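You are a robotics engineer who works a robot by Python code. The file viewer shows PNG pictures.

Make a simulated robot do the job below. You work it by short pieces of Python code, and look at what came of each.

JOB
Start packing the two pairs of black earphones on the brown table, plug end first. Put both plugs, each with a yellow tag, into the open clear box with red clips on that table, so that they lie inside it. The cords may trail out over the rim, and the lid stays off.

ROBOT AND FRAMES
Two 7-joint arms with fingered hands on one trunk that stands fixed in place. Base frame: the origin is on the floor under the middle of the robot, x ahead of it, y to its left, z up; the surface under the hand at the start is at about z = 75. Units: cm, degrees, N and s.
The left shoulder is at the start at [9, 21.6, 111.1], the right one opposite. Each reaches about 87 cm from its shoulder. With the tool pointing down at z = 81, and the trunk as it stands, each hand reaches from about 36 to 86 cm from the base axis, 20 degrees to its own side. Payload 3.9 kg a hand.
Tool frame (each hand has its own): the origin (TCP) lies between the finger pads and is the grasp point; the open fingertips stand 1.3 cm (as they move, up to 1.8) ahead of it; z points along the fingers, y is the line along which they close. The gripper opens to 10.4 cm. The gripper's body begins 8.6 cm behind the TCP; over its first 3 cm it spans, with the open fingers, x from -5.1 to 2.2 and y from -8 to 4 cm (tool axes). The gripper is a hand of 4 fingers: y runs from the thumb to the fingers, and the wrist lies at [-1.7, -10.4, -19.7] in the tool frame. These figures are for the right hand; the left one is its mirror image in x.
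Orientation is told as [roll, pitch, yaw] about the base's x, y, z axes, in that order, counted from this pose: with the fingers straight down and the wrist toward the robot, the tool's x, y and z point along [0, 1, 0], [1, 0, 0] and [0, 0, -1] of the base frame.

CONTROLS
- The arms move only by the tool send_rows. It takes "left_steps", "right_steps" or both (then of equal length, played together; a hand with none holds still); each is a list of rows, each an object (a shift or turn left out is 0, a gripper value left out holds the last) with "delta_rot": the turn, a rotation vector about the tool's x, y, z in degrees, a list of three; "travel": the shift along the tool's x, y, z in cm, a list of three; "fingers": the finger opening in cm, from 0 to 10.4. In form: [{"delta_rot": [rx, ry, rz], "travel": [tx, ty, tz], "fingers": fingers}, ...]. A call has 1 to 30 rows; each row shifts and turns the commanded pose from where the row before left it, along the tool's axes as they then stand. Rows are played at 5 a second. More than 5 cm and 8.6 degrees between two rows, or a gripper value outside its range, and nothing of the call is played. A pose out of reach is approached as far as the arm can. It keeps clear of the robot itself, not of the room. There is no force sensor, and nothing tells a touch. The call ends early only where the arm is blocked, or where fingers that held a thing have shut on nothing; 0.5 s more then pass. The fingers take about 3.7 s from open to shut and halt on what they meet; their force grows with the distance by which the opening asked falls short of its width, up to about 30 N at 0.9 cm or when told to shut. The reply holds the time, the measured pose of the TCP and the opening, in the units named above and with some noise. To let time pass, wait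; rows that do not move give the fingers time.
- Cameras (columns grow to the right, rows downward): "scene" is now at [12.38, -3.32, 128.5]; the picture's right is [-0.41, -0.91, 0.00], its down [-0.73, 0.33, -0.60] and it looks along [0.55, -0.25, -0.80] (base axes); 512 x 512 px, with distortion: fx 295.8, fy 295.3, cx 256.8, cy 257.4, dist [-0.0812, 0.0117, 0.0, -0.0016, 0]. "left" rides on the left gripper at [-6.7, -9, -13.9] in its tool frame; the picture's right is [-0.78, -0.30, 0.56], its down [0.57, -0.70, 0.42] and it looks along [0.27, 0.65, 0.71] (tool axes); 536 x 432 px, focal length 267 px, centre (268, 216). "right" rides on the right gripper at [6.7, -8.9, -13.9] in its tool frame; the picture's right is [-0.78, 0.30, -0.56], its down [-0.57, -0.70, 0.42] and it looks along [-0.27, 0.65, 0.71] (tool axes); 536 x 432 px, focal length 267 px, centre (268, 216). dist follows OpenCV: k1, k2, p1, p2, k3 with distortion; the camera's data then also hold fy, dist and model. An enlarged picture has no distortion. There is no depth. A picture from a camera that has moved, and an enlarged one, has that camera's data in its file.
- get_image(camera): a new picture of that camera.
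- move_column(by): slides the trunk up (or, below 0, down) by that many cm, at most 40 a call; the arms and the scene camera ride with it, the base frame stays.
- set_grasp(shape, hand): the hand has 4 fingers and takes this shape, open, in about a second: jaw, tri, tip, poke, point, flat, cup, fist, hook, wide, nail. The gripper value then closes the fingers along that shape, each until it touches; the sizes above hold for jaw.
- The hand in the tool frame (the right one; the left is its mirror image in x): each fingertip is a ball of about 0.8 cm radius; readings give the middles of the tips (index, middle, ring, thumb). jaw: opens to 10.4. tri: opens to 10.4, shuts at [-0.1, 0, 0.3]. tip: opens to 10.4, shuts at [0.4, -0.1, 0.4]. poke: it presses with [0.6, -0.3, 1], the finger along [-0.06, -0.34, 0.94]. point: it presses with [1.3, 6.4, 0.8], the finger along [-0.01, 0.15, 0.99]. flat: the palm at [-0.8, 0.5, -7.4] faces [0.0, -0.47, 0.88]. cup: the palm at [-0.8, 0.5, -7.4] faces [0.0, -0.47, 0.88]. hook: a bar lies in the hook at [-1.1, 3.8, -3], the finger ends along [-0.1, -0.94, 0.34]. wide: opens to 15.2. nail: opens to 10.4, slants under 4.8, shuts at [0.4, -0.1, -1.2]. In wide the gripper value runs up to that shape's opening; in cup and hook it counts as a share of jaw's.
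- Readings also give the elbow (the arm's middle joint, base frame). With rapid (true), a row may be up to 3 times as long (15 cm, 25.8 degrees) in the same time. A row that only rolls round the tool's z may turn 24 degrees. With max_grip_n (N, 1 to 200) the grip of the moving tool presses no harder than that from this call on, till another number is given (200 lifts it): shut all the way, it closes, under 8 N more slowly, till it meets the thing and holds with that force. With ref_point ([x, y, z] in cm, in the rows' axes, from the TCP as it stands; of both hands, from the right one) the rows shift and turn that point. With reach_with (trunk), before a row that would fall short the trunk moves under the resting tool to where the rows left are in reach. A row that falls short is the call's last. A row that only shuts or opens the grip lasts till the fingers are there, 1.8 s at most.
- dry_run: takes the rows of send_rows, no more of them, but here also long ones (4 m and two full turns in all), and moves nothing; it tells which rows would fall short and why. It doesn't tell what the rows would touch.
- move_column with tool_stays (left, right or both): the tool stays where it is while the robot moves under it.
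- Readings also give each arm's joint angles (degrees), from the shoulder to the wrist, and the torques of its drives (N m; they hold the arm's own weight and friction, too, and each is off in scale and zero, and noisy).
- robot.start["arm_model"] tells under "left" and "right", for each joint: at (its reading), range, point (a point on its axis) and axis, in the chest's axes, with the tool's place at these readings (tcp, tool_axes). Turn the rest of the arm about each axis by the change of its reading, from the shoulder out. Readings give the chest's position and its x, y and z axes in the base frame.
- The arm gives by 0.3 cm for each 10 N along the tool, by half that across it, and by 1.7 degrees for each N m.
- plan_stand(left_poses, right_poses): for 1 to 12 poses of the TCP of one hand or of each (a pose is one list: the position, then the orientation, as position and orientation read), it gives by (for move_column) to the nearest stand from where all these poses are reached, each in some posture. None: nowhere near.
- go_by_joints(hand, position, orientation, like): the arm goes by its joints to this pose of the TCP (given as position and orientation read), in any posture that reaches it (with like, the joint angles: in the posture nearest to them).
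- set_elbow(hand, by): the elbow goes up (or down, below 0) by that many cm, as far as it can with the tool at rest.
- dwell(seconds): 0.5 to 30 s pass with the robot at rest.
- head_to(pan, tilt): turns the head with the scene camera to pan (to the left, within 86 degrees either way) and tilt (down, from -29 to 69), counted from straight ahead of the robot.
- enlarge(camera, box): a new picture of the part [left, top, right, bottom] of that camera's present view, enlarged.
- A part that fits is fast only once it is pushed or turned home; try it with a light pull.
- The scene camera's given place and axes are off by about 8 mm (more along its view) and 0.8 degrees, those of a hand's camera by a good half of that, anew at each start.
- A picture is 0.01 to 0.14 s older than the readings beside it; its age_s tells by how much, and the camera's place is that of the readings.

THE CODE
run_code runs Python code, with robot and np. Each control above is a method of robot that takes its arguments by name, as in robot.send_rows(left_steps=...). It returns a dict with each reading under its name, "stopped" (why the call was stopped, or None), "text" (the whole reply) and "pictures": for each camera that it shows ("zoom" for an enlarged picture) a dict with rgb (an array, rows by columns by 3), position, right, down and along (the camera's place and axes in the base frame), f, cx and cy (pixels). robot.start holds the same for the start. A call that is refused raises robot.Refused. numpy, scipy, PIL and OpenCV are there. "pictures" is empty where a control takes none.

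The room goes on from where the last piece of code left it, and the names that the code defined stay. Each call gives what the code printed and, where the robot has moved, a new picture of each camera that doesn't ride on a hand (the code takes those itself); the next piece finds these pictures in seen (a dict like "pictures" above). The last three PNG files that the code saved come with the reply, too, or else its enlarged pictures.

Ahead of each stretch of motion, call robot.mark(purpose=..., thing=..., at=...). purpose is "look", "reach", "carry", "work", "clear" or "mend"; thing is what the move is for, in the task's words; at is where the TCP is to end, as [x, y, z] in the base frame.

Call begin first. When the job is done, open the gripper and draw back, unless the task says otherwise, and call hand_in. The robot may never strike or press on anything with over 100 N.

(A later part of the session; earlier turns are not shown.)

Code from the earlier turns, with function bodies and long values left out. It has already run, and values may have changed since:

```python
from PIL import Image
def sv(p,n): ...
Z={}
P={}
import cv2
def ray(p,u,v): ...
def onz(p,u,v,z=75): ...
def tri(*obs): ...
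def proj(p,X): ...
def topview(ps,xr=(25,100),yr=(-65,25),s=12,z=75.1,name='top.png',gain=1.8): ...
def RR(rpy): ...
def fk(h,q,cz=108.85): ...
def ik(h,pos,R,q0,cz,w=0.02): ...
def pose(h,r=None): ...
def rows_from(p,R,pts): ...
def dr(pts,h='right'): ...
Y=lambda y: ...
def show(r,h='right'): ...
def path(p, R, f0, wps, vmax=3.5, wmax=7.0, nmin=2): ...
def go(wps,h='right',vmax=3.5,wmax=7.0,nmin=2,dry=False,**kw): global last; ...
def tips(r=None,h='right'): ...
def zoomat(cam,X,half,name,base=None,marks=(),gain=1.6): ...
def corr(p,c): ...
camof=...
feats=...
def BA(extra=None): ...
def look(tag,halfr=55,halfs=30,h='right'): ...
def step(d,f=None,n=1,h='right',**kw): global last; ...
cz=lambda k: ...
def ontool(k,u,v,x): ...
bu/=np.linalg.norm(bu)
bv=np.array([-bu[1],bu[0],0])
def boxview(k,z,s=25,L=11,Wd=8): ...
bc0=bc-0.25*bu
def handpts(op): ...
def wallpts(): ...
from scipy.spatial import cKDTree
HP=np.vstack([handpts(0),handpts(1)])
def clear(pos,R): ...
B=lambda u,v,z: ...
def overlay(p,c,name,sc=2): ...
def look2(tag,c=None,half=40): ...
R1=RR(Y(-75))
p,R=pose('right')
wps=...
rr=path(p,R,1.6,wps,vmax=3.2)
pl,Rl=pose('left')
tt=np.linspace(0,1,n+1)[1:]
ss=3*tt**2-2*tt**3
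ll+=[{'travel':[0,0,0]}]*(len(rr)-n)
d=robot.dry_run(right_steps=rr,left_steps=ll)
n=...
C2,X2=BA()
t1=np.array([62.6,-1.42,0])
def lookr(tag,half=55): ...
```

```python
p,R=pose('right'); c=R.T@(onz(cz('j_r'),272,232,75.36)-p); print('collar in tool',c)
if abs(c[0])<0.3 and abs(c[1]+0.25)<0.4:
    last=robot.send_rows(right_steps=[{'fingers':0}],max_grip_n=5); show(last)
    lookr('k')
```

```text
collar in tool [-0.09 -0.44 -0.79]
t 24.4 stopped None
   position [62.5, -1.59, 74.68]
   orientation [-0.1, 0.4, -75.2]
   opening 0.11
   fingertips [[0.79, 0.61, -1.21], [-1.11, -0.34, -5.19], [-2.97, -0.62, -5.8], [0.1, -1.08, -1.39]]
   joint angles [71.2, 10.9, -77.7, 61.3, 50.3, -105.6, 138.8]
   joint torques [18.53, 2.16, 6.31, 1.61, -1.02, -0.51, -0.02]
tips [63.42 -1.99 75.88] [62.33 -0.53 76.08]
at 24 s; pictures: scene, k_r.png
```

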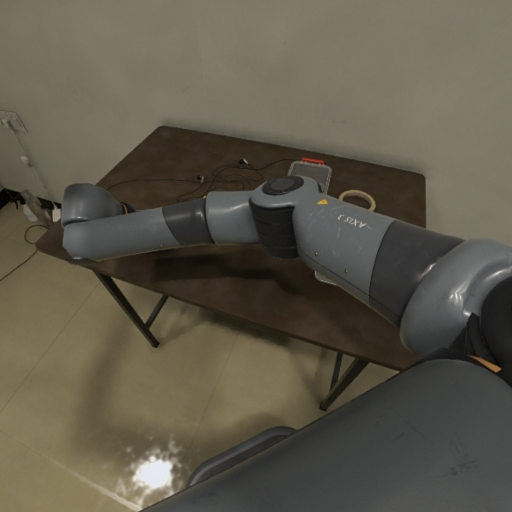

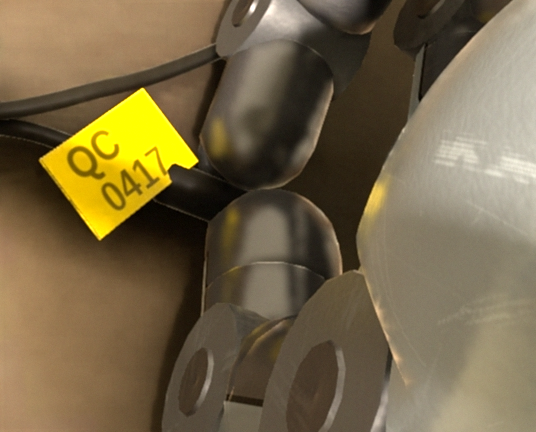

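```python
robot.mark(purpose='carry',thing='plug with yellow tag (second earphones)',at=[63.5,-40.5,76.0])
step([0,0,3.2],n=4)
lookr('l')
def full(tag,gain=2.0,cam='right'):
    P[tag]=robot.get_image(camera=cam)['pictures'][cam]
    Image.fromarray(cv2.resize(np.clip(P[tag]['rgb']*gain,0,255).astype(np.uint8),None,fx=1.6,fy=1.6,interpolation=cv2.INTER_CUBIC)).save(tag+'.png')
full('l')
```

```text
t 25.7 stopped None
   position [62.63, -1.66, 77.82]
   orientation [-0.1, 0.4, -75.2]
   opening 0.0
   fingertips [[0.8, 0.45, -1.07], [-1.1, -0.32, -5.61], [-3.0, -0.43, -6.35], [-0.02, -1.13, -1.3]]
   joint angles [75.0, 14.1, -78.6, 66.0, 55.2, -107.8, 140.3]
   joint torques [18.56, 2.92, 7.06, 0.62, -1.19, -0.53, -0.03]
tips [63.52 -1.9  78.89] [62.33 -0.58 79.13]
at 26 s; pictures: scene, l_r.png, l.png
```

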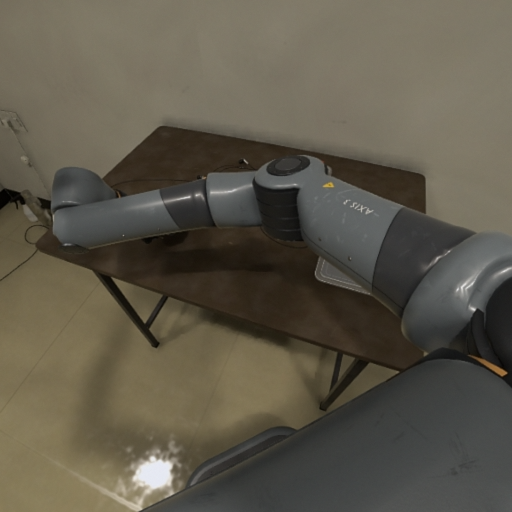

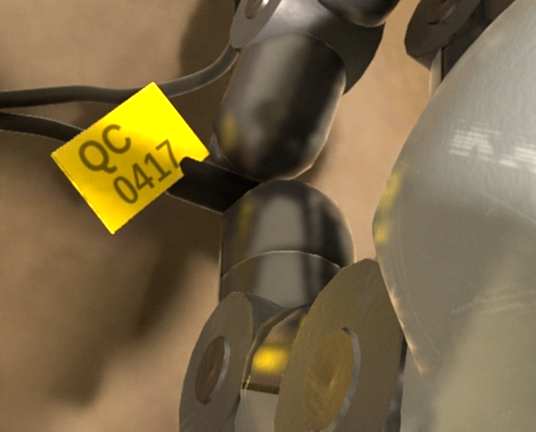

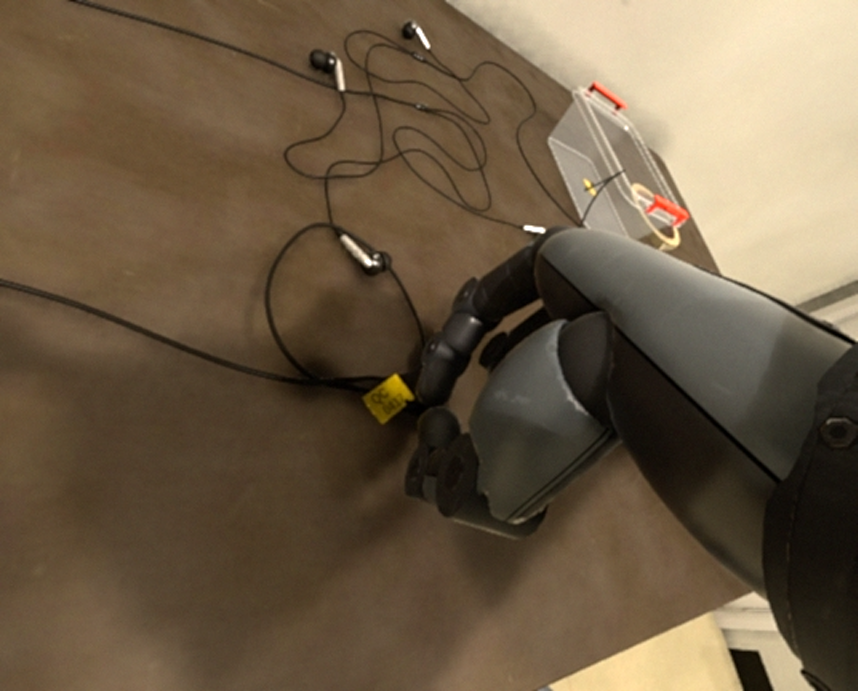

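```python
wps=[(np.array([63.3,-3.0,84.0]),RR(Y(-66)),None),(np.array([64.5,-8,91.0]),RR(Y(-55)),None),(np.array([64.5,-17,93.0]),RR(Y(-48)),None)]
rr=go(wps,vmax=2.4,dry=True)
if robot.dry_run(right_steps=rr)['text'].startswith('every row'):
    go(wps,vmax=2.4)
    full('m'); full('ml',cam='left'); lookr('m')
```

```text
13 rows
every row is in reach
right fingertips at the last pose, as now bent (base frame): [[65.3, -16.6, 94.3], [63.3, -17.3, 98.7], [61.8, -18.4, 99.5], [63.6, -16.0, 94.5]]
13 rows
t 28.6 stopped None
   position [64.38, -16.95, 93.12]
   orientation [0.1, -0.5, -48.0]
   opening 0.0
   fingertips [[0.8, 0.45, -1.07], [-1.1, -0.32, -5.61], [-3.0, -0.43, -6.35], [-0.02, -1.13, -1.3]]
   joint angles [83.6, 55.1, -78.4, 102.1, 59.4, -97.2, 111.5]
   joint torques [18.25, 4.3, 9.67, -1.42, -1.27, -0.34, -0.01]
tips [ 65.27 -16.74  94.2 ] [ 63.6  -16.12  94.41]
at 29 s; pictures: scene, m.png, ml.png, m_r.png
```

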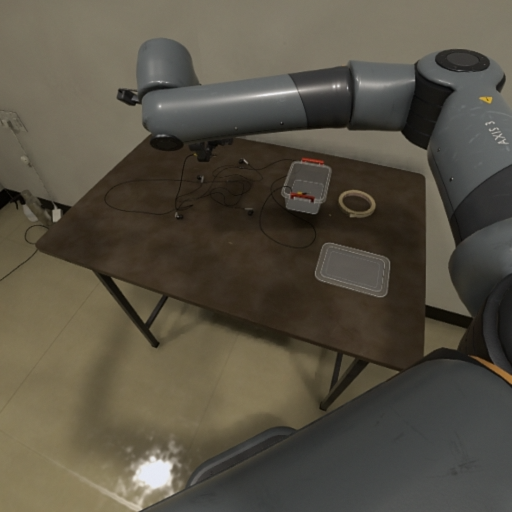

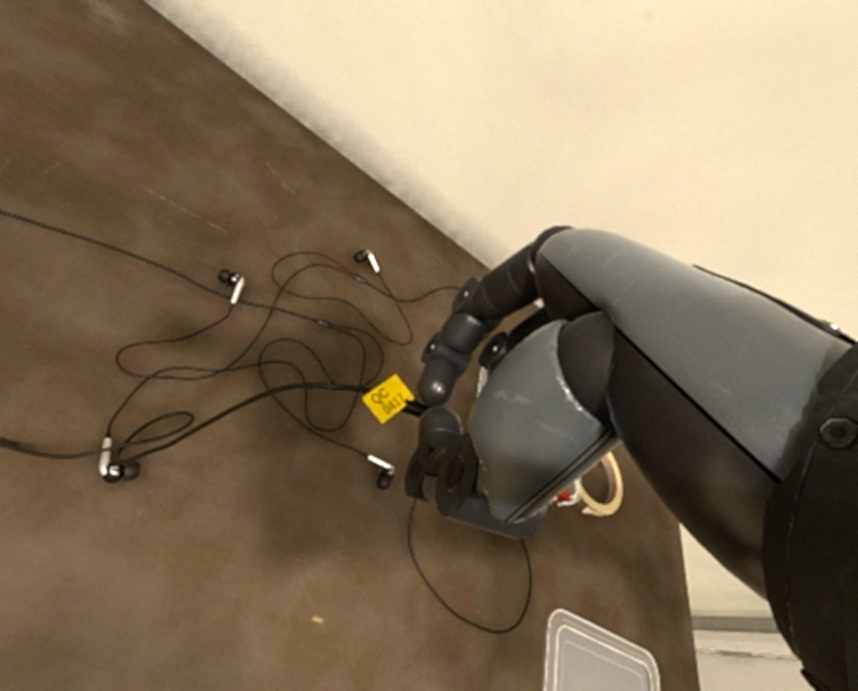

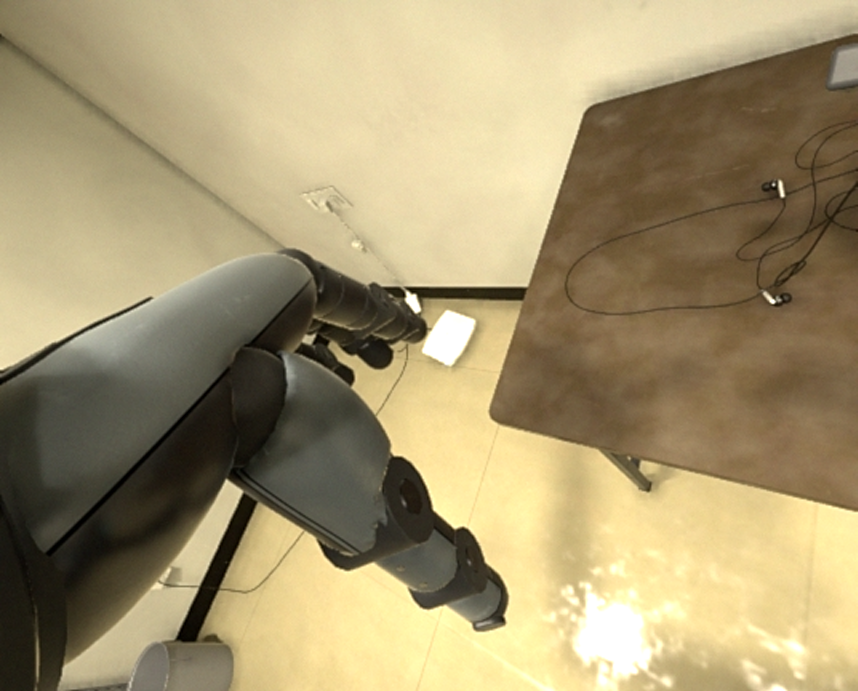

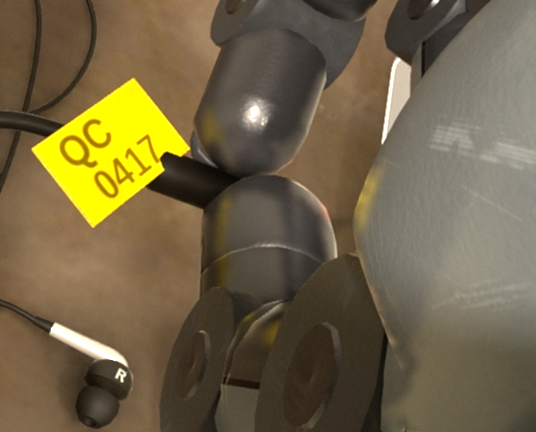

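```python
zoomat('right',np.array([70,-9,76.]),55,'n_r',gain=2); zoomat('scene',np.array([70,-9,77.]),30,'n_s',gain=2); zoomat('scene',B(-1,1,79),36,'n_b')
for k in ('n_s','n_b'): camof[k]='s'
camof['n_r']='r'; camof['irb']='r'
```

```text
at 29 s; pictures: n_r.png, n_s.png, n_b.png
```

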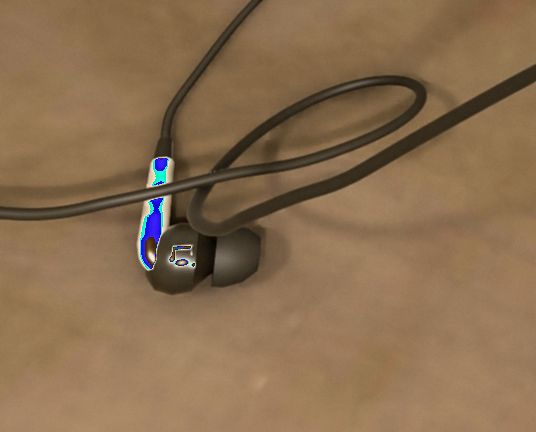

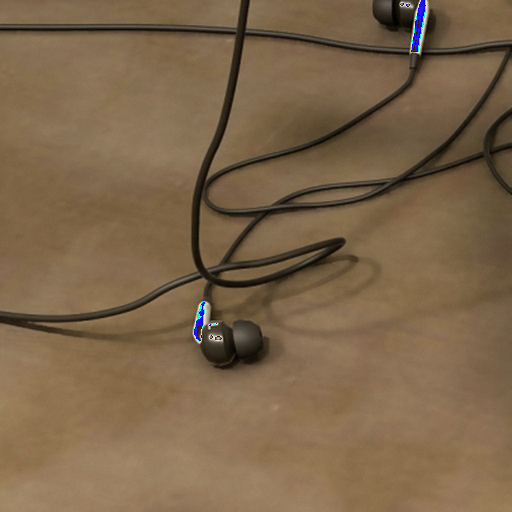

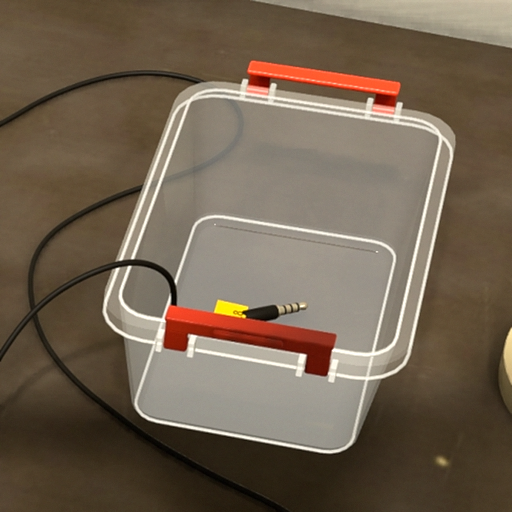

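```python
uv=lambda w: np.array([(w-bc0)@bu,(w-bc0)@bv,w[2]])
print('tip',uv(onz(cz('n_b'),306,306,75.45)))
w,e=tri((cz('n_b'),218,300),(cz('irb'),216,207)); print('tag far-left corner',uv(w),e)
w,e=tri((cz('n_b'),140,262),(cz('irb'),322,188)); print('cord on rim',uv(w),e)
for z in (75.8,76.2):
    for yaw in (-50,-45,-41,-35):
        print(z,yaw,[ (u,)+tuple(round(float(a),2) for a in max((clear(B(u,v,z),RR(Y(yaw))),v) for v in np.arange(-.4,1.3,.2))) for u in (.5,.8,1.1)])
```

```text
tip [ 1.3  -1.16 75.45]
tag far-left corner [-0.1   2.1  76.16] [0.02, 0.02]
cord on rim [-4.19  4.55 80.57] [0.11, 0.11]
75.8 -50 [(0.5, 0.37, 1.2), (0.8, 0.08, 1.2), (1.1, -0.21, 0.2)]
75.8 -45 [(0.5, 0.41, 0.8), (0.8, 0.12, 0.8), (1.1, -0.17, 0.8)]
75.8 -41 [(0.5, 0.47, 1.2), (0.8, 0.18, 1.2), (1.1, -0.12, 1.2)]
75.8 -35 [(0.5, 0.6, 1.0), (0.8, 0.3, 1.0), (1.1, 0.01, 1.0)]
76.2 -50 [(0.5, 0.42, 1.2), (0.8, 0.13, 1.2), (1.1, -0.17, 1.2)]
76.2 -45 [(0.5, 0.47, 0.8), (0.8, 0.17, 0.8), (1.1, -0.13, 0.8)]
76.2 -41 [(0.5, 0.52, 1.0), (0.8, 0.23, 1.0), (1.1, -0.07, 1.0)]
76.2 -35 [(0.5, 0.65, 0.8), (0.8, 0.35, 0.8), (1.1, 0.05, 0.8)]
at 29 s; pictures: none, as the robot has not moved
```

```python
obs=[B(*(np.array([1.3,-1.16,75.6])*(1-t)+np.array([-1.4,2.3,76.3])*t)) for t in np.linspace(0,1,15)]+[B(-.1,2.1,76.2),B(-.2,.6,76.0),B(-1.4,.6,76.2)]
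obs+=[B(*(np.array([-1.4,2.3,76.3])*(1-t)+np.array([-3,3.4,79])*t)) for t in np.linspace(0,1,10)]+[B(*(np.array([-4.2,4.5,80.8])*(1-t)+np.array([-3,3.4,79])*t)) for t in np.linspace(0,1,10)]
OT=cKDTree(np.array(obs))
def clear2(pos,R):
    W=pos+HP[:,:3]@R.T
    return min(clear(pos,R),np.min(OT.query(W)[0]-HP[:,3])+.2,np.min(W[:,2]-HP[:,3]-75.3)+.2)
for tilt in (0,8,14,20):
    for yaw in (-41,-32,-22):
        R_=RR([0,-tilt,yaw]); best=None
        for z in (76.2,76.6,77.0):
            c=[(round(u,1),round(clear2(B(u,v,z)-R_@np.array([.4,-.3,-.7]),R_),2),round(v,1)) for u in np.arange(-.5,3,.2) for v in np.arange(-.4,1.1,.2)]
            c=[x for x in c if x[1]>=.45]
            print(tilt,yaw,z,np.array(max(c)) if c else None,end=' | ')
        print()
```

```text
0 -41 76.2 None | 0 -41 76.6 None | 0 -41 77.0 [0.1  0.63 1.  ] | 
0 -32 76.2 None | 0 -32 76.6 [0.3  0.54 0.6 ] | 0 -32 77.0 [0.3  0.58 1.  ] | 
0 -22 76.2 [0.5  0.51 0.2 ] | 0 -22 76.6 [0.5  0.63 0.6 ] | 0 -22 77.0 [0.7  0.48 0.6 ] | 
8 -41 76.2 None | 8 -41 76.6 None | 8 -41 77.0 [0.7  0.55 1.  ] | 
8 -32 76.2 None | 8 -32 76.6 [0.9  0.45 0.8 ] | 8 -32 77.0 [0.9 0.5 1. ] | 
8 -22 76.2 [0.3  0.46 0.4 ] | 8 -22 76.6 [1.1  0.53 0.8 ] | 8 -22 77.0 [1.1  0.57 0.8 ] | 
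14 -41 76.2 None | 14 -41 76.6 None | 14 -41 77.0 [1.1  0.56 0.8 ] | 
14 -32 76.2 None | 14 -32 76.6 [1.3  0.48 0.4 ] | 14 -32 77.0 [1.3  0.53 1.  ] | 
14 -22 76.2 None | 14 -22 76.6 [1.5  0.47 0.4 ] | 14 -22 77.0 [1.5 0.6 0.8] | 
20 -41 76.2 None | 20 -41 76.6 None | 20 -41 77.0 None | 
20 -32 76.2 None | 20 -32 76.6 None | 20 -32 77.0 [1.9  0.47 0.8 ] | 
20 -22 76.2 None | 20 -22 76.6 None | 20 -22 77.0 [2.1  0.51 1.  ] |
at 29 s; pictures: none, as the robot has not moved
```

```python
Rc=RR([0,-14,-27]); pin=np.array([.4,-.3,-.7]); T=lambda u,v,z: B(u,v,z)-Rc@pin
tc=T(1.35,.35,76.65); print(tc,[round(clear(tc+[0,0,dz],Rc),2) for dz in (0,1,2,3,4,5,6)])
robot.mark(purpose='carry',thing='plug with yellow tag (second earphones)',at=[float(x) for x in tc])
wps=[(np.array([64.0,-37.0,92.5]),RR([0,-9,-33]),None),(T(1.2,.35,83.5),Rc,None)]
rr=go(wps,vmax=2.8,dry=True)
if robot.dry_run(right_steps=rr)['text'].startswith('every row'):
    go(wps,vmax=2.8)
    full('o'); zoomat('scene',B(-1,10,79),70,'o_s')
```

```text
[ 64.24 -41.56  76.04] [np.float64(0.42), np.float64(0.61), np.float64(1.18), np.float64(1.74), np.float64(2.34), np.float64(2.74), np.float64(3.28)]
13 rows
every row is in reach
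right fingertips at the last pose, as now bent (base frame): [[64.7, -40.7, 84.1], [62.2, -41.6, 88.2], [61.0, -43.1, 88.9], [62.9, -40.7, 83.9]]
13 rows
t 31.7 stopped None
   position [64.07, -41.17, 82.71]
   orientation [-0.1, -13.9, -27.0]
   opening 0.0
   fingertips [[0.8, 0.45, -1.07], [-1.1, -0.32, -5.61], [-3.0, -0.43, -6.35], [-0.02, -1.13, -1.3]]
   joint angles [59.8, 87.0, -85.5, 107.0, 25.5, -49.7, 98.8]
   joint torques [12.87, 8.24, 9.05, -1.26, -1.09, -0.07, 0.03]
at 32 s; pictures: scene, o.png, o_s.png
```

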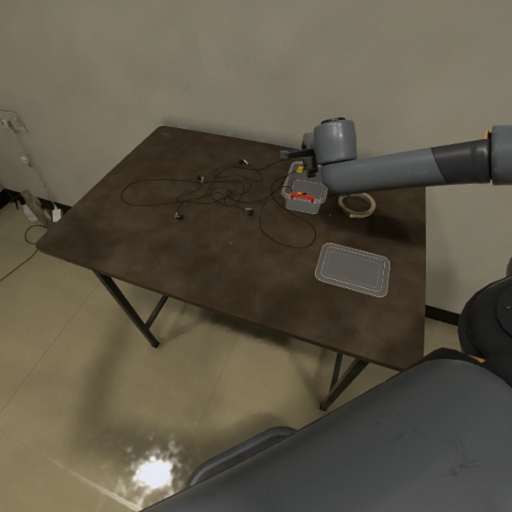

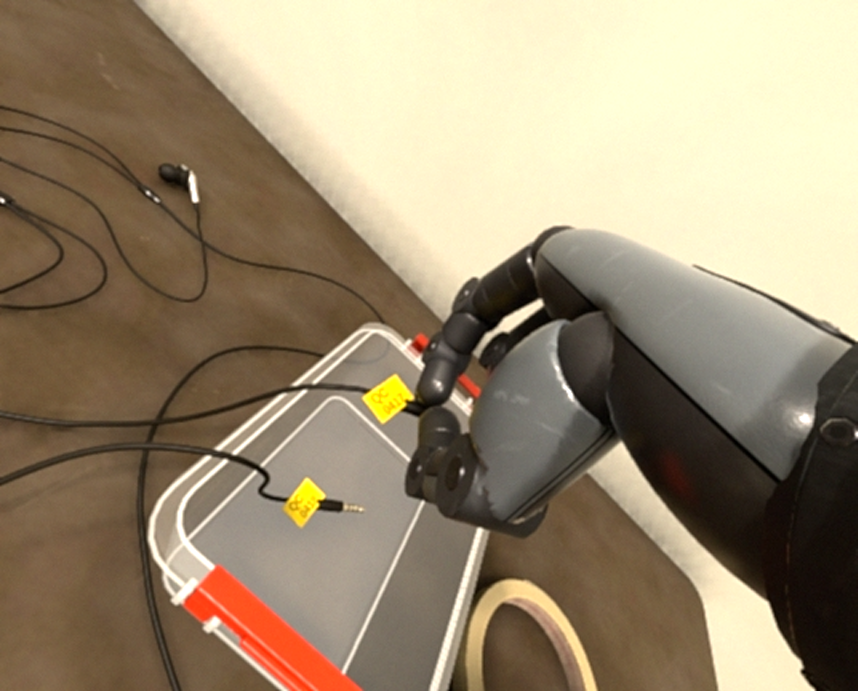

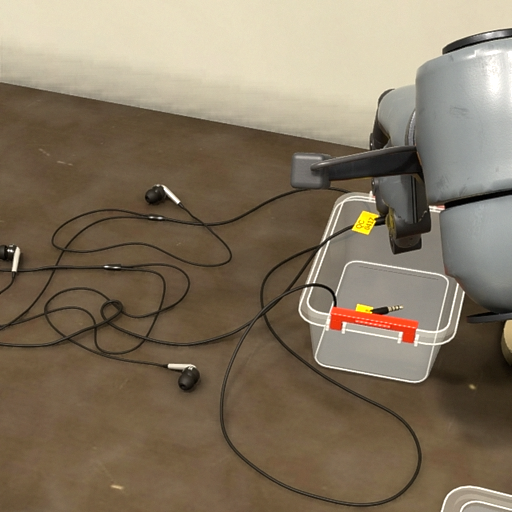

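```python
go([(T(1.3,.3,79.5),Rc,None),(T(1.45,.3,76.75),Rc,None)],vmax=1.2)
p,R=pose('right'); print(uv(p+R@pin),clear(p,R))
full('q',gain=1.6); zoomat('scene',B(-1,1,79),36,'q_s')
```

```text
8 rows
t 33.6 stopped None
   position [64.34, -41.8, 76.38]
   orientation [0.1, -13.9, -27.1]
   opening 0.0
   fingertips [[0.8, 0.45, -1.07], [-1.1, -0.32, -5.61], [-3.0, -0.43, -6.35], [-0.02, -1.13, -1.3]]
   joint angles [53.3, 80.8, -85.7, 99.2, 17.2, -46.1, 104.7]
   joint torques [13.7, 8.55, 8.91, -0.92, -0.92, -0.25, 0.0]
[ 1.58  0.23 76.99] 0.3491514570380867
at 34 s; pictures: scene, q.png, q_s.png
```

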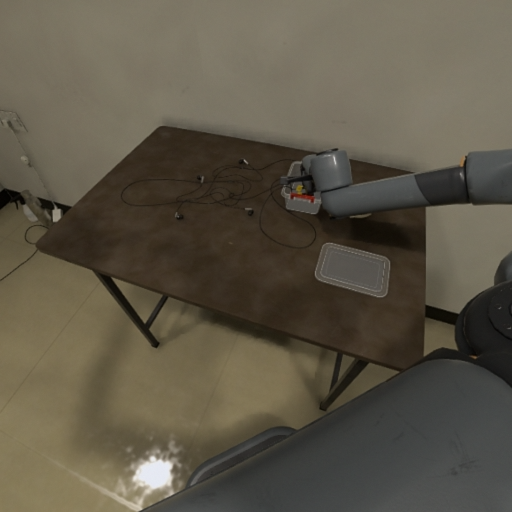

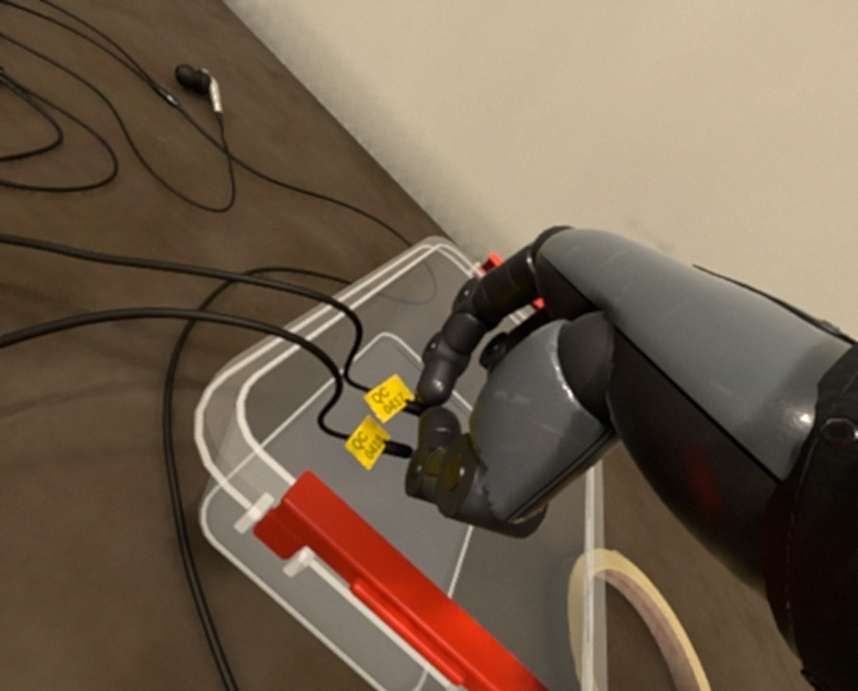

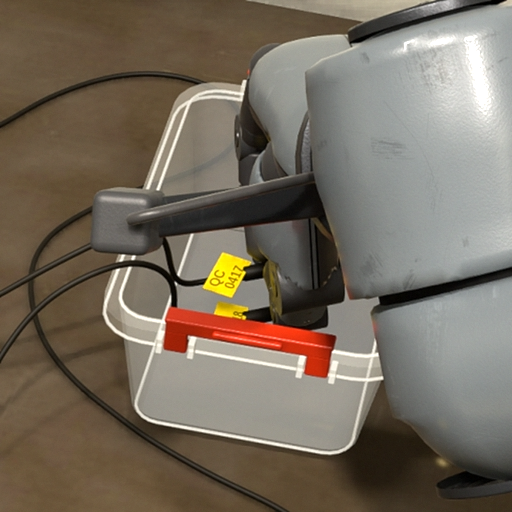

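```python
step(-0.12*bu+np.array([0,0,-0.4]))
robot.mark(purpose='clear',thing='plug with yellow tag (second earphones)',at=[56.0,-43.0,98.0])
last=robot.send_rows(right_steps=[{'fingers':1.5}]); show(last)
p,R=pose('right'); print(uv(p+R@pin),clear(p,R))
full('r',gain=1.6); zoomat('scene',B(-1,1,79),36,'r_s'); lookr('r',75)
```

```text
t 34.3 stopped None
   position [64.24, -41.74, 75.9]
   orientation [0.0, -13.9, -26.9]
   opening 0.0
   fingertips [[0.8, 0.45, -1.07], [-1.1, -0.32, -5.61], [-3.0, -0.43, -6.35], [-0.02, -1.13, -1.3]]
   joint angles [52.9, 80.4, -85.7, 98.9, 16.5, -46.1, 105.1]
   joint torques [13.38, 8.24, 8.62, -0.39, -0.69, -0.18, 0.0]
t 35.8 stopped None
   position [64.19, -41.66, 76.04]
   orientation [0.1, -13.9, -27.1]
   opening 2.02
   fingertips [[0.92, 1.51, -1.14], [-1.04, -0.27, -4.56], [-3.01, -0.83, -5.51], [0.06, -2.1, -1.35]]
   joint angles [53.0, 80.5, -85.7, 98.9, 16.9, -46.1, 104.9]
   joint torques [12.47, 8.44, 7.35, -0.12, -0.58, -0.1, -0.09]
[ 1.38  0.24 76.65] 0.30519585927162374
tips [ 65.67 -41.39  77.51] [ 62.11 -40.53  76.85]
at 36 s; pictures: scene, r.png, r_s.png, r_r.png
```

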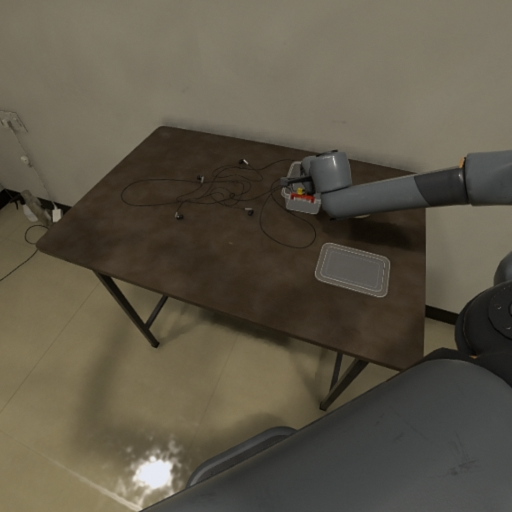

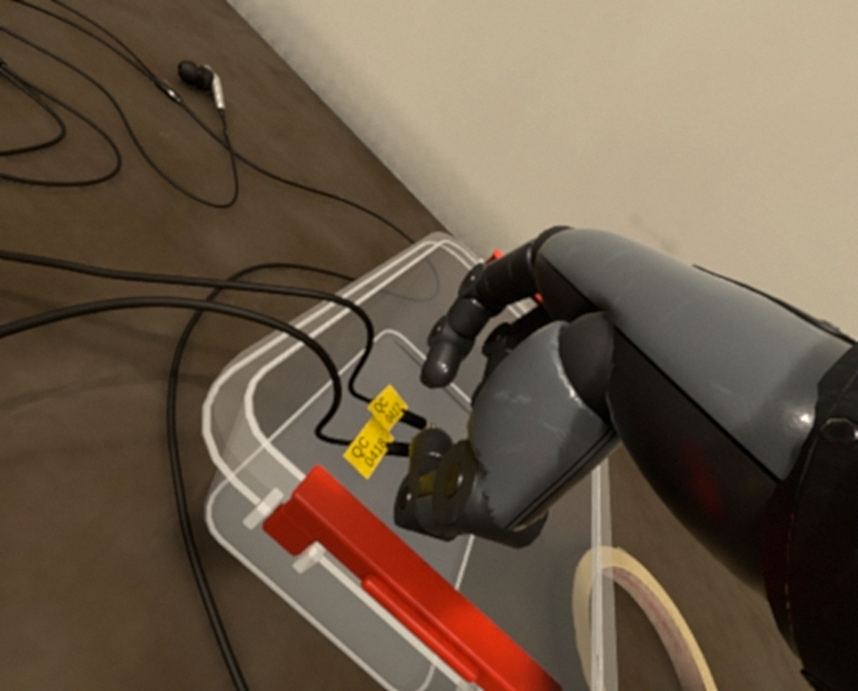

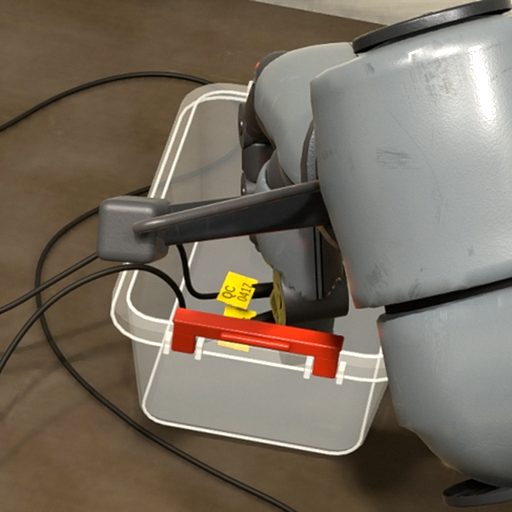

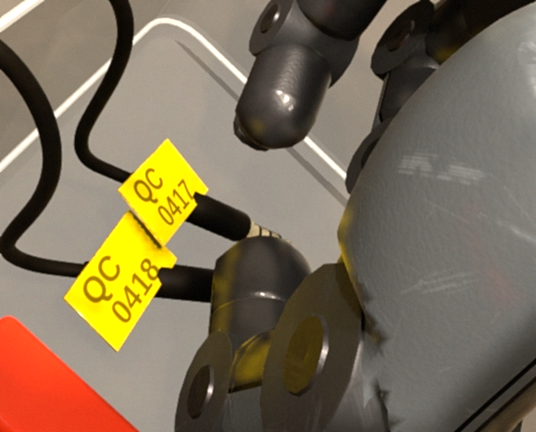

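```python
p,R=pose('right')
wps=[(p+[0,0,3.0]-0.15*bu,R,None),(p+[0,0,8.0]-0.4*bu,R,None),(np.array([61.0,-43.0,91.0]),RR([0,-9,-22]),5.0),(np.array([54.0,-47.0,99.0]),RR([0,0,-15]),10.4)]
rr=path(p,R,1.5,wps,vmax=2.2)
d=robot.dry_run(right_steps=rr)['text']; print(len(rr),d)
if d.startswith('every row'):
    robot.mark(purpose='clear',thing='open clear box with both plugs',at=[54.0,-47.0,99.0])
    last=robot.send_rows(right_steps=rr); show(last)
    zoomat('right',B(0,1,77),100,'s_r'); zoomat('scene',B(-1,1,79),36,'s_s'); camof['s_r']='r'; camof['s_s']='s'
    Z['end']=robot.enlarge(camera='scene',box=[85,110,405,330])['pictures']['zoom']; sv(Z['end'],'end.png')
```

```text
15 every row is in reach
right fingertips at the last pose, as now bent (base frame): [[55.8, -46.6, 100.0], [53.5, -48.1, 103.5], [52.6, -49.8, 104.3], [52.1, -46.6, 100.3]]
t 39.4 stopped None
   position [53.99, -47.27, 98.84]
   orientation [0.0, -0.4, -14.7]
   opening 9.26
   fingertips [[1.18, 5.62, 0.28], [-1.04, -0.27, -4.56], [-2.99, -0.71, -5.4], [-0.02, -5.79, 0.19]]
   joint angles [73.4, 114.7, -75.0, 117.8, 82.2, -52.4, 44.2]
   joint torques [9.62, 4.72, 9.69, -3.31, -0.99, 0.36, 0.05]
at 40 s; pictures: scene, s_r.png, s_s.png, end.png
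```

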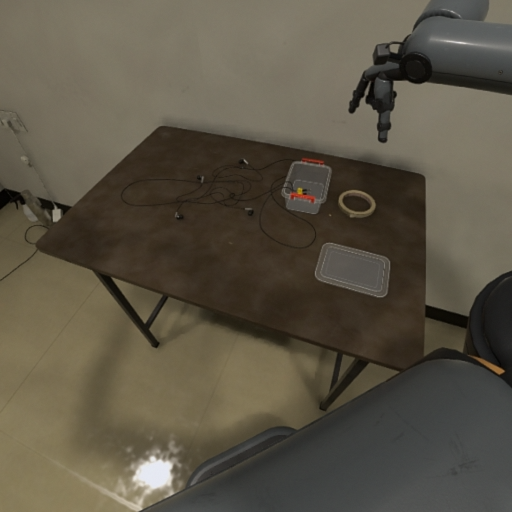

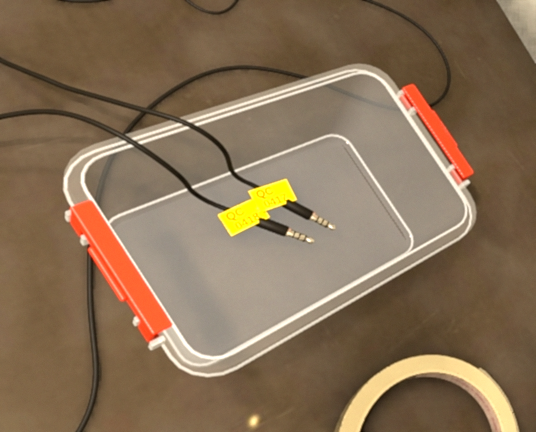

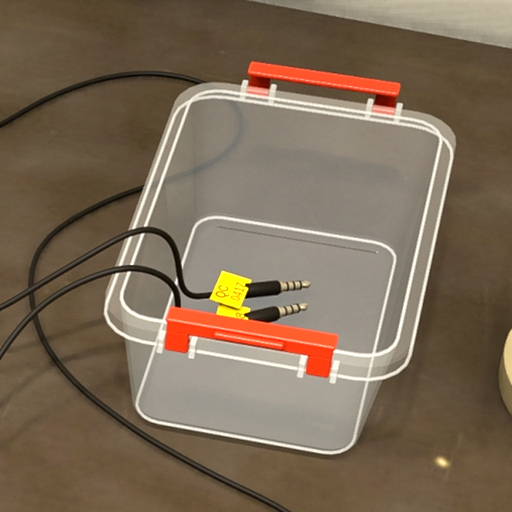

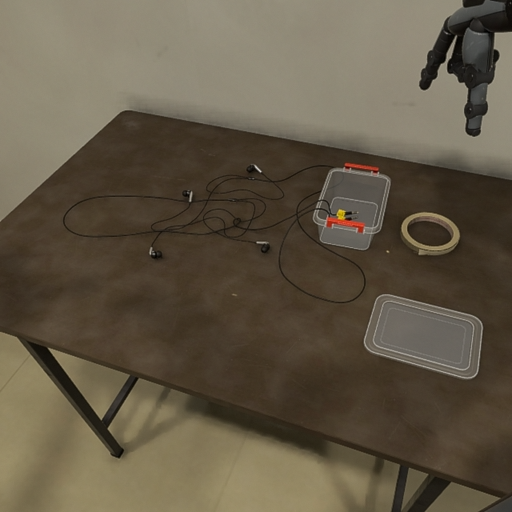

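```python
for n,a,b in [('0417 tip',(311,285),(335,227)),('0417 collar',(280,288),(311,215)),('0418 tip',(308,306),(314,241)),('0418 collar',(278,312),(287,231)),('0417 tag',(229,290),(272,195))]:
    w,e=tri((cz('s_s'),*a),(cz('s_r'),*b)); print(n,uv(w),e)
a=robot.enlarge(camera='scene',box=[265,145,345,225])['pictures']['zoom']['rgb']
last=robot.dwell(seconds=2)
b=robot.enlarge(camera='scene',box=[265,145,345,225])['pictures']['zoom']['rgb']
for im in (a,b):
    m=(im[...,0]>150)&(im[...,1]>140)&(im[...,2]<60); print(np.argwhere(m).mean(0),m.sum())
Image.fromarray(np.hstack([Z['box']['rgb'],b])).save('cmp.png')
```

```text
0417 tip [ 2.72 -1.04 75.4 ] [0.08, 0.08]
0417 collar [ 1.88  0.06 75.69] [0.07, 0.07]
0418 tip [ 1.35 -1.19 75.47] [0.04, 0.04]
0418 collar [ 0.37 -0.15 75.75] [0.04, 0.04]
0417 tag [ 0.58  1.81 76.21] [0.0, 0.0]
[297.24 219.65] 781
[297.24 219.62] 786
at 44 s; pictures: scene, cmp.png
```

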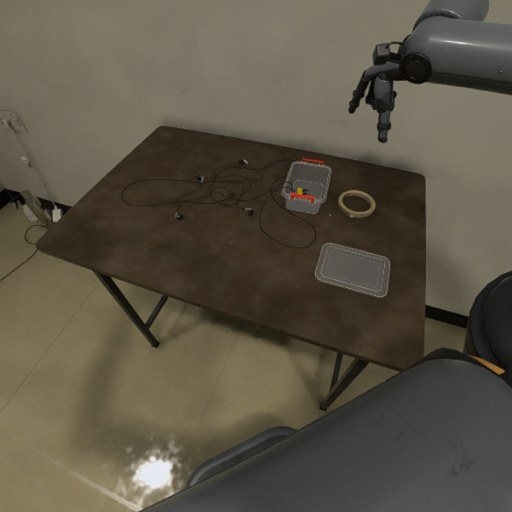

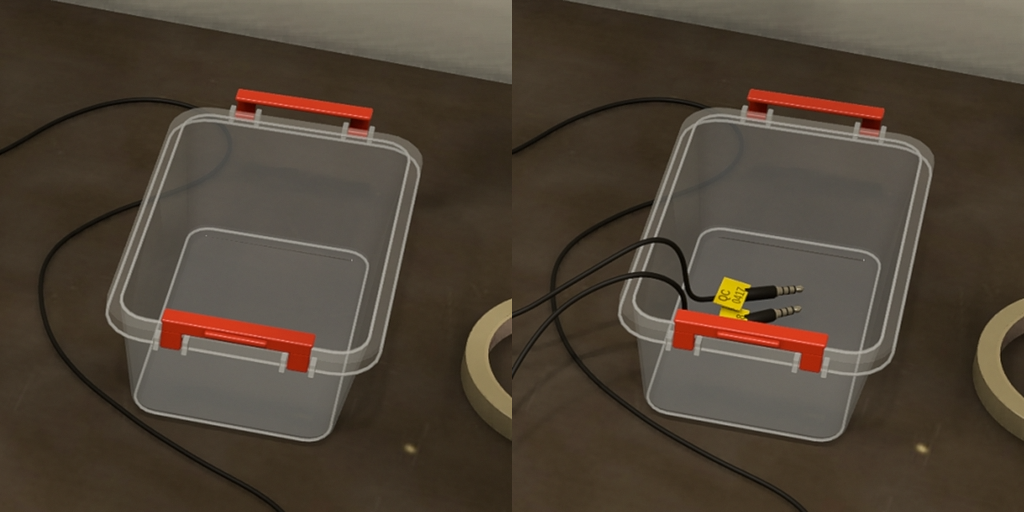

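Request:
hand_in()

```text
Handed in.
```

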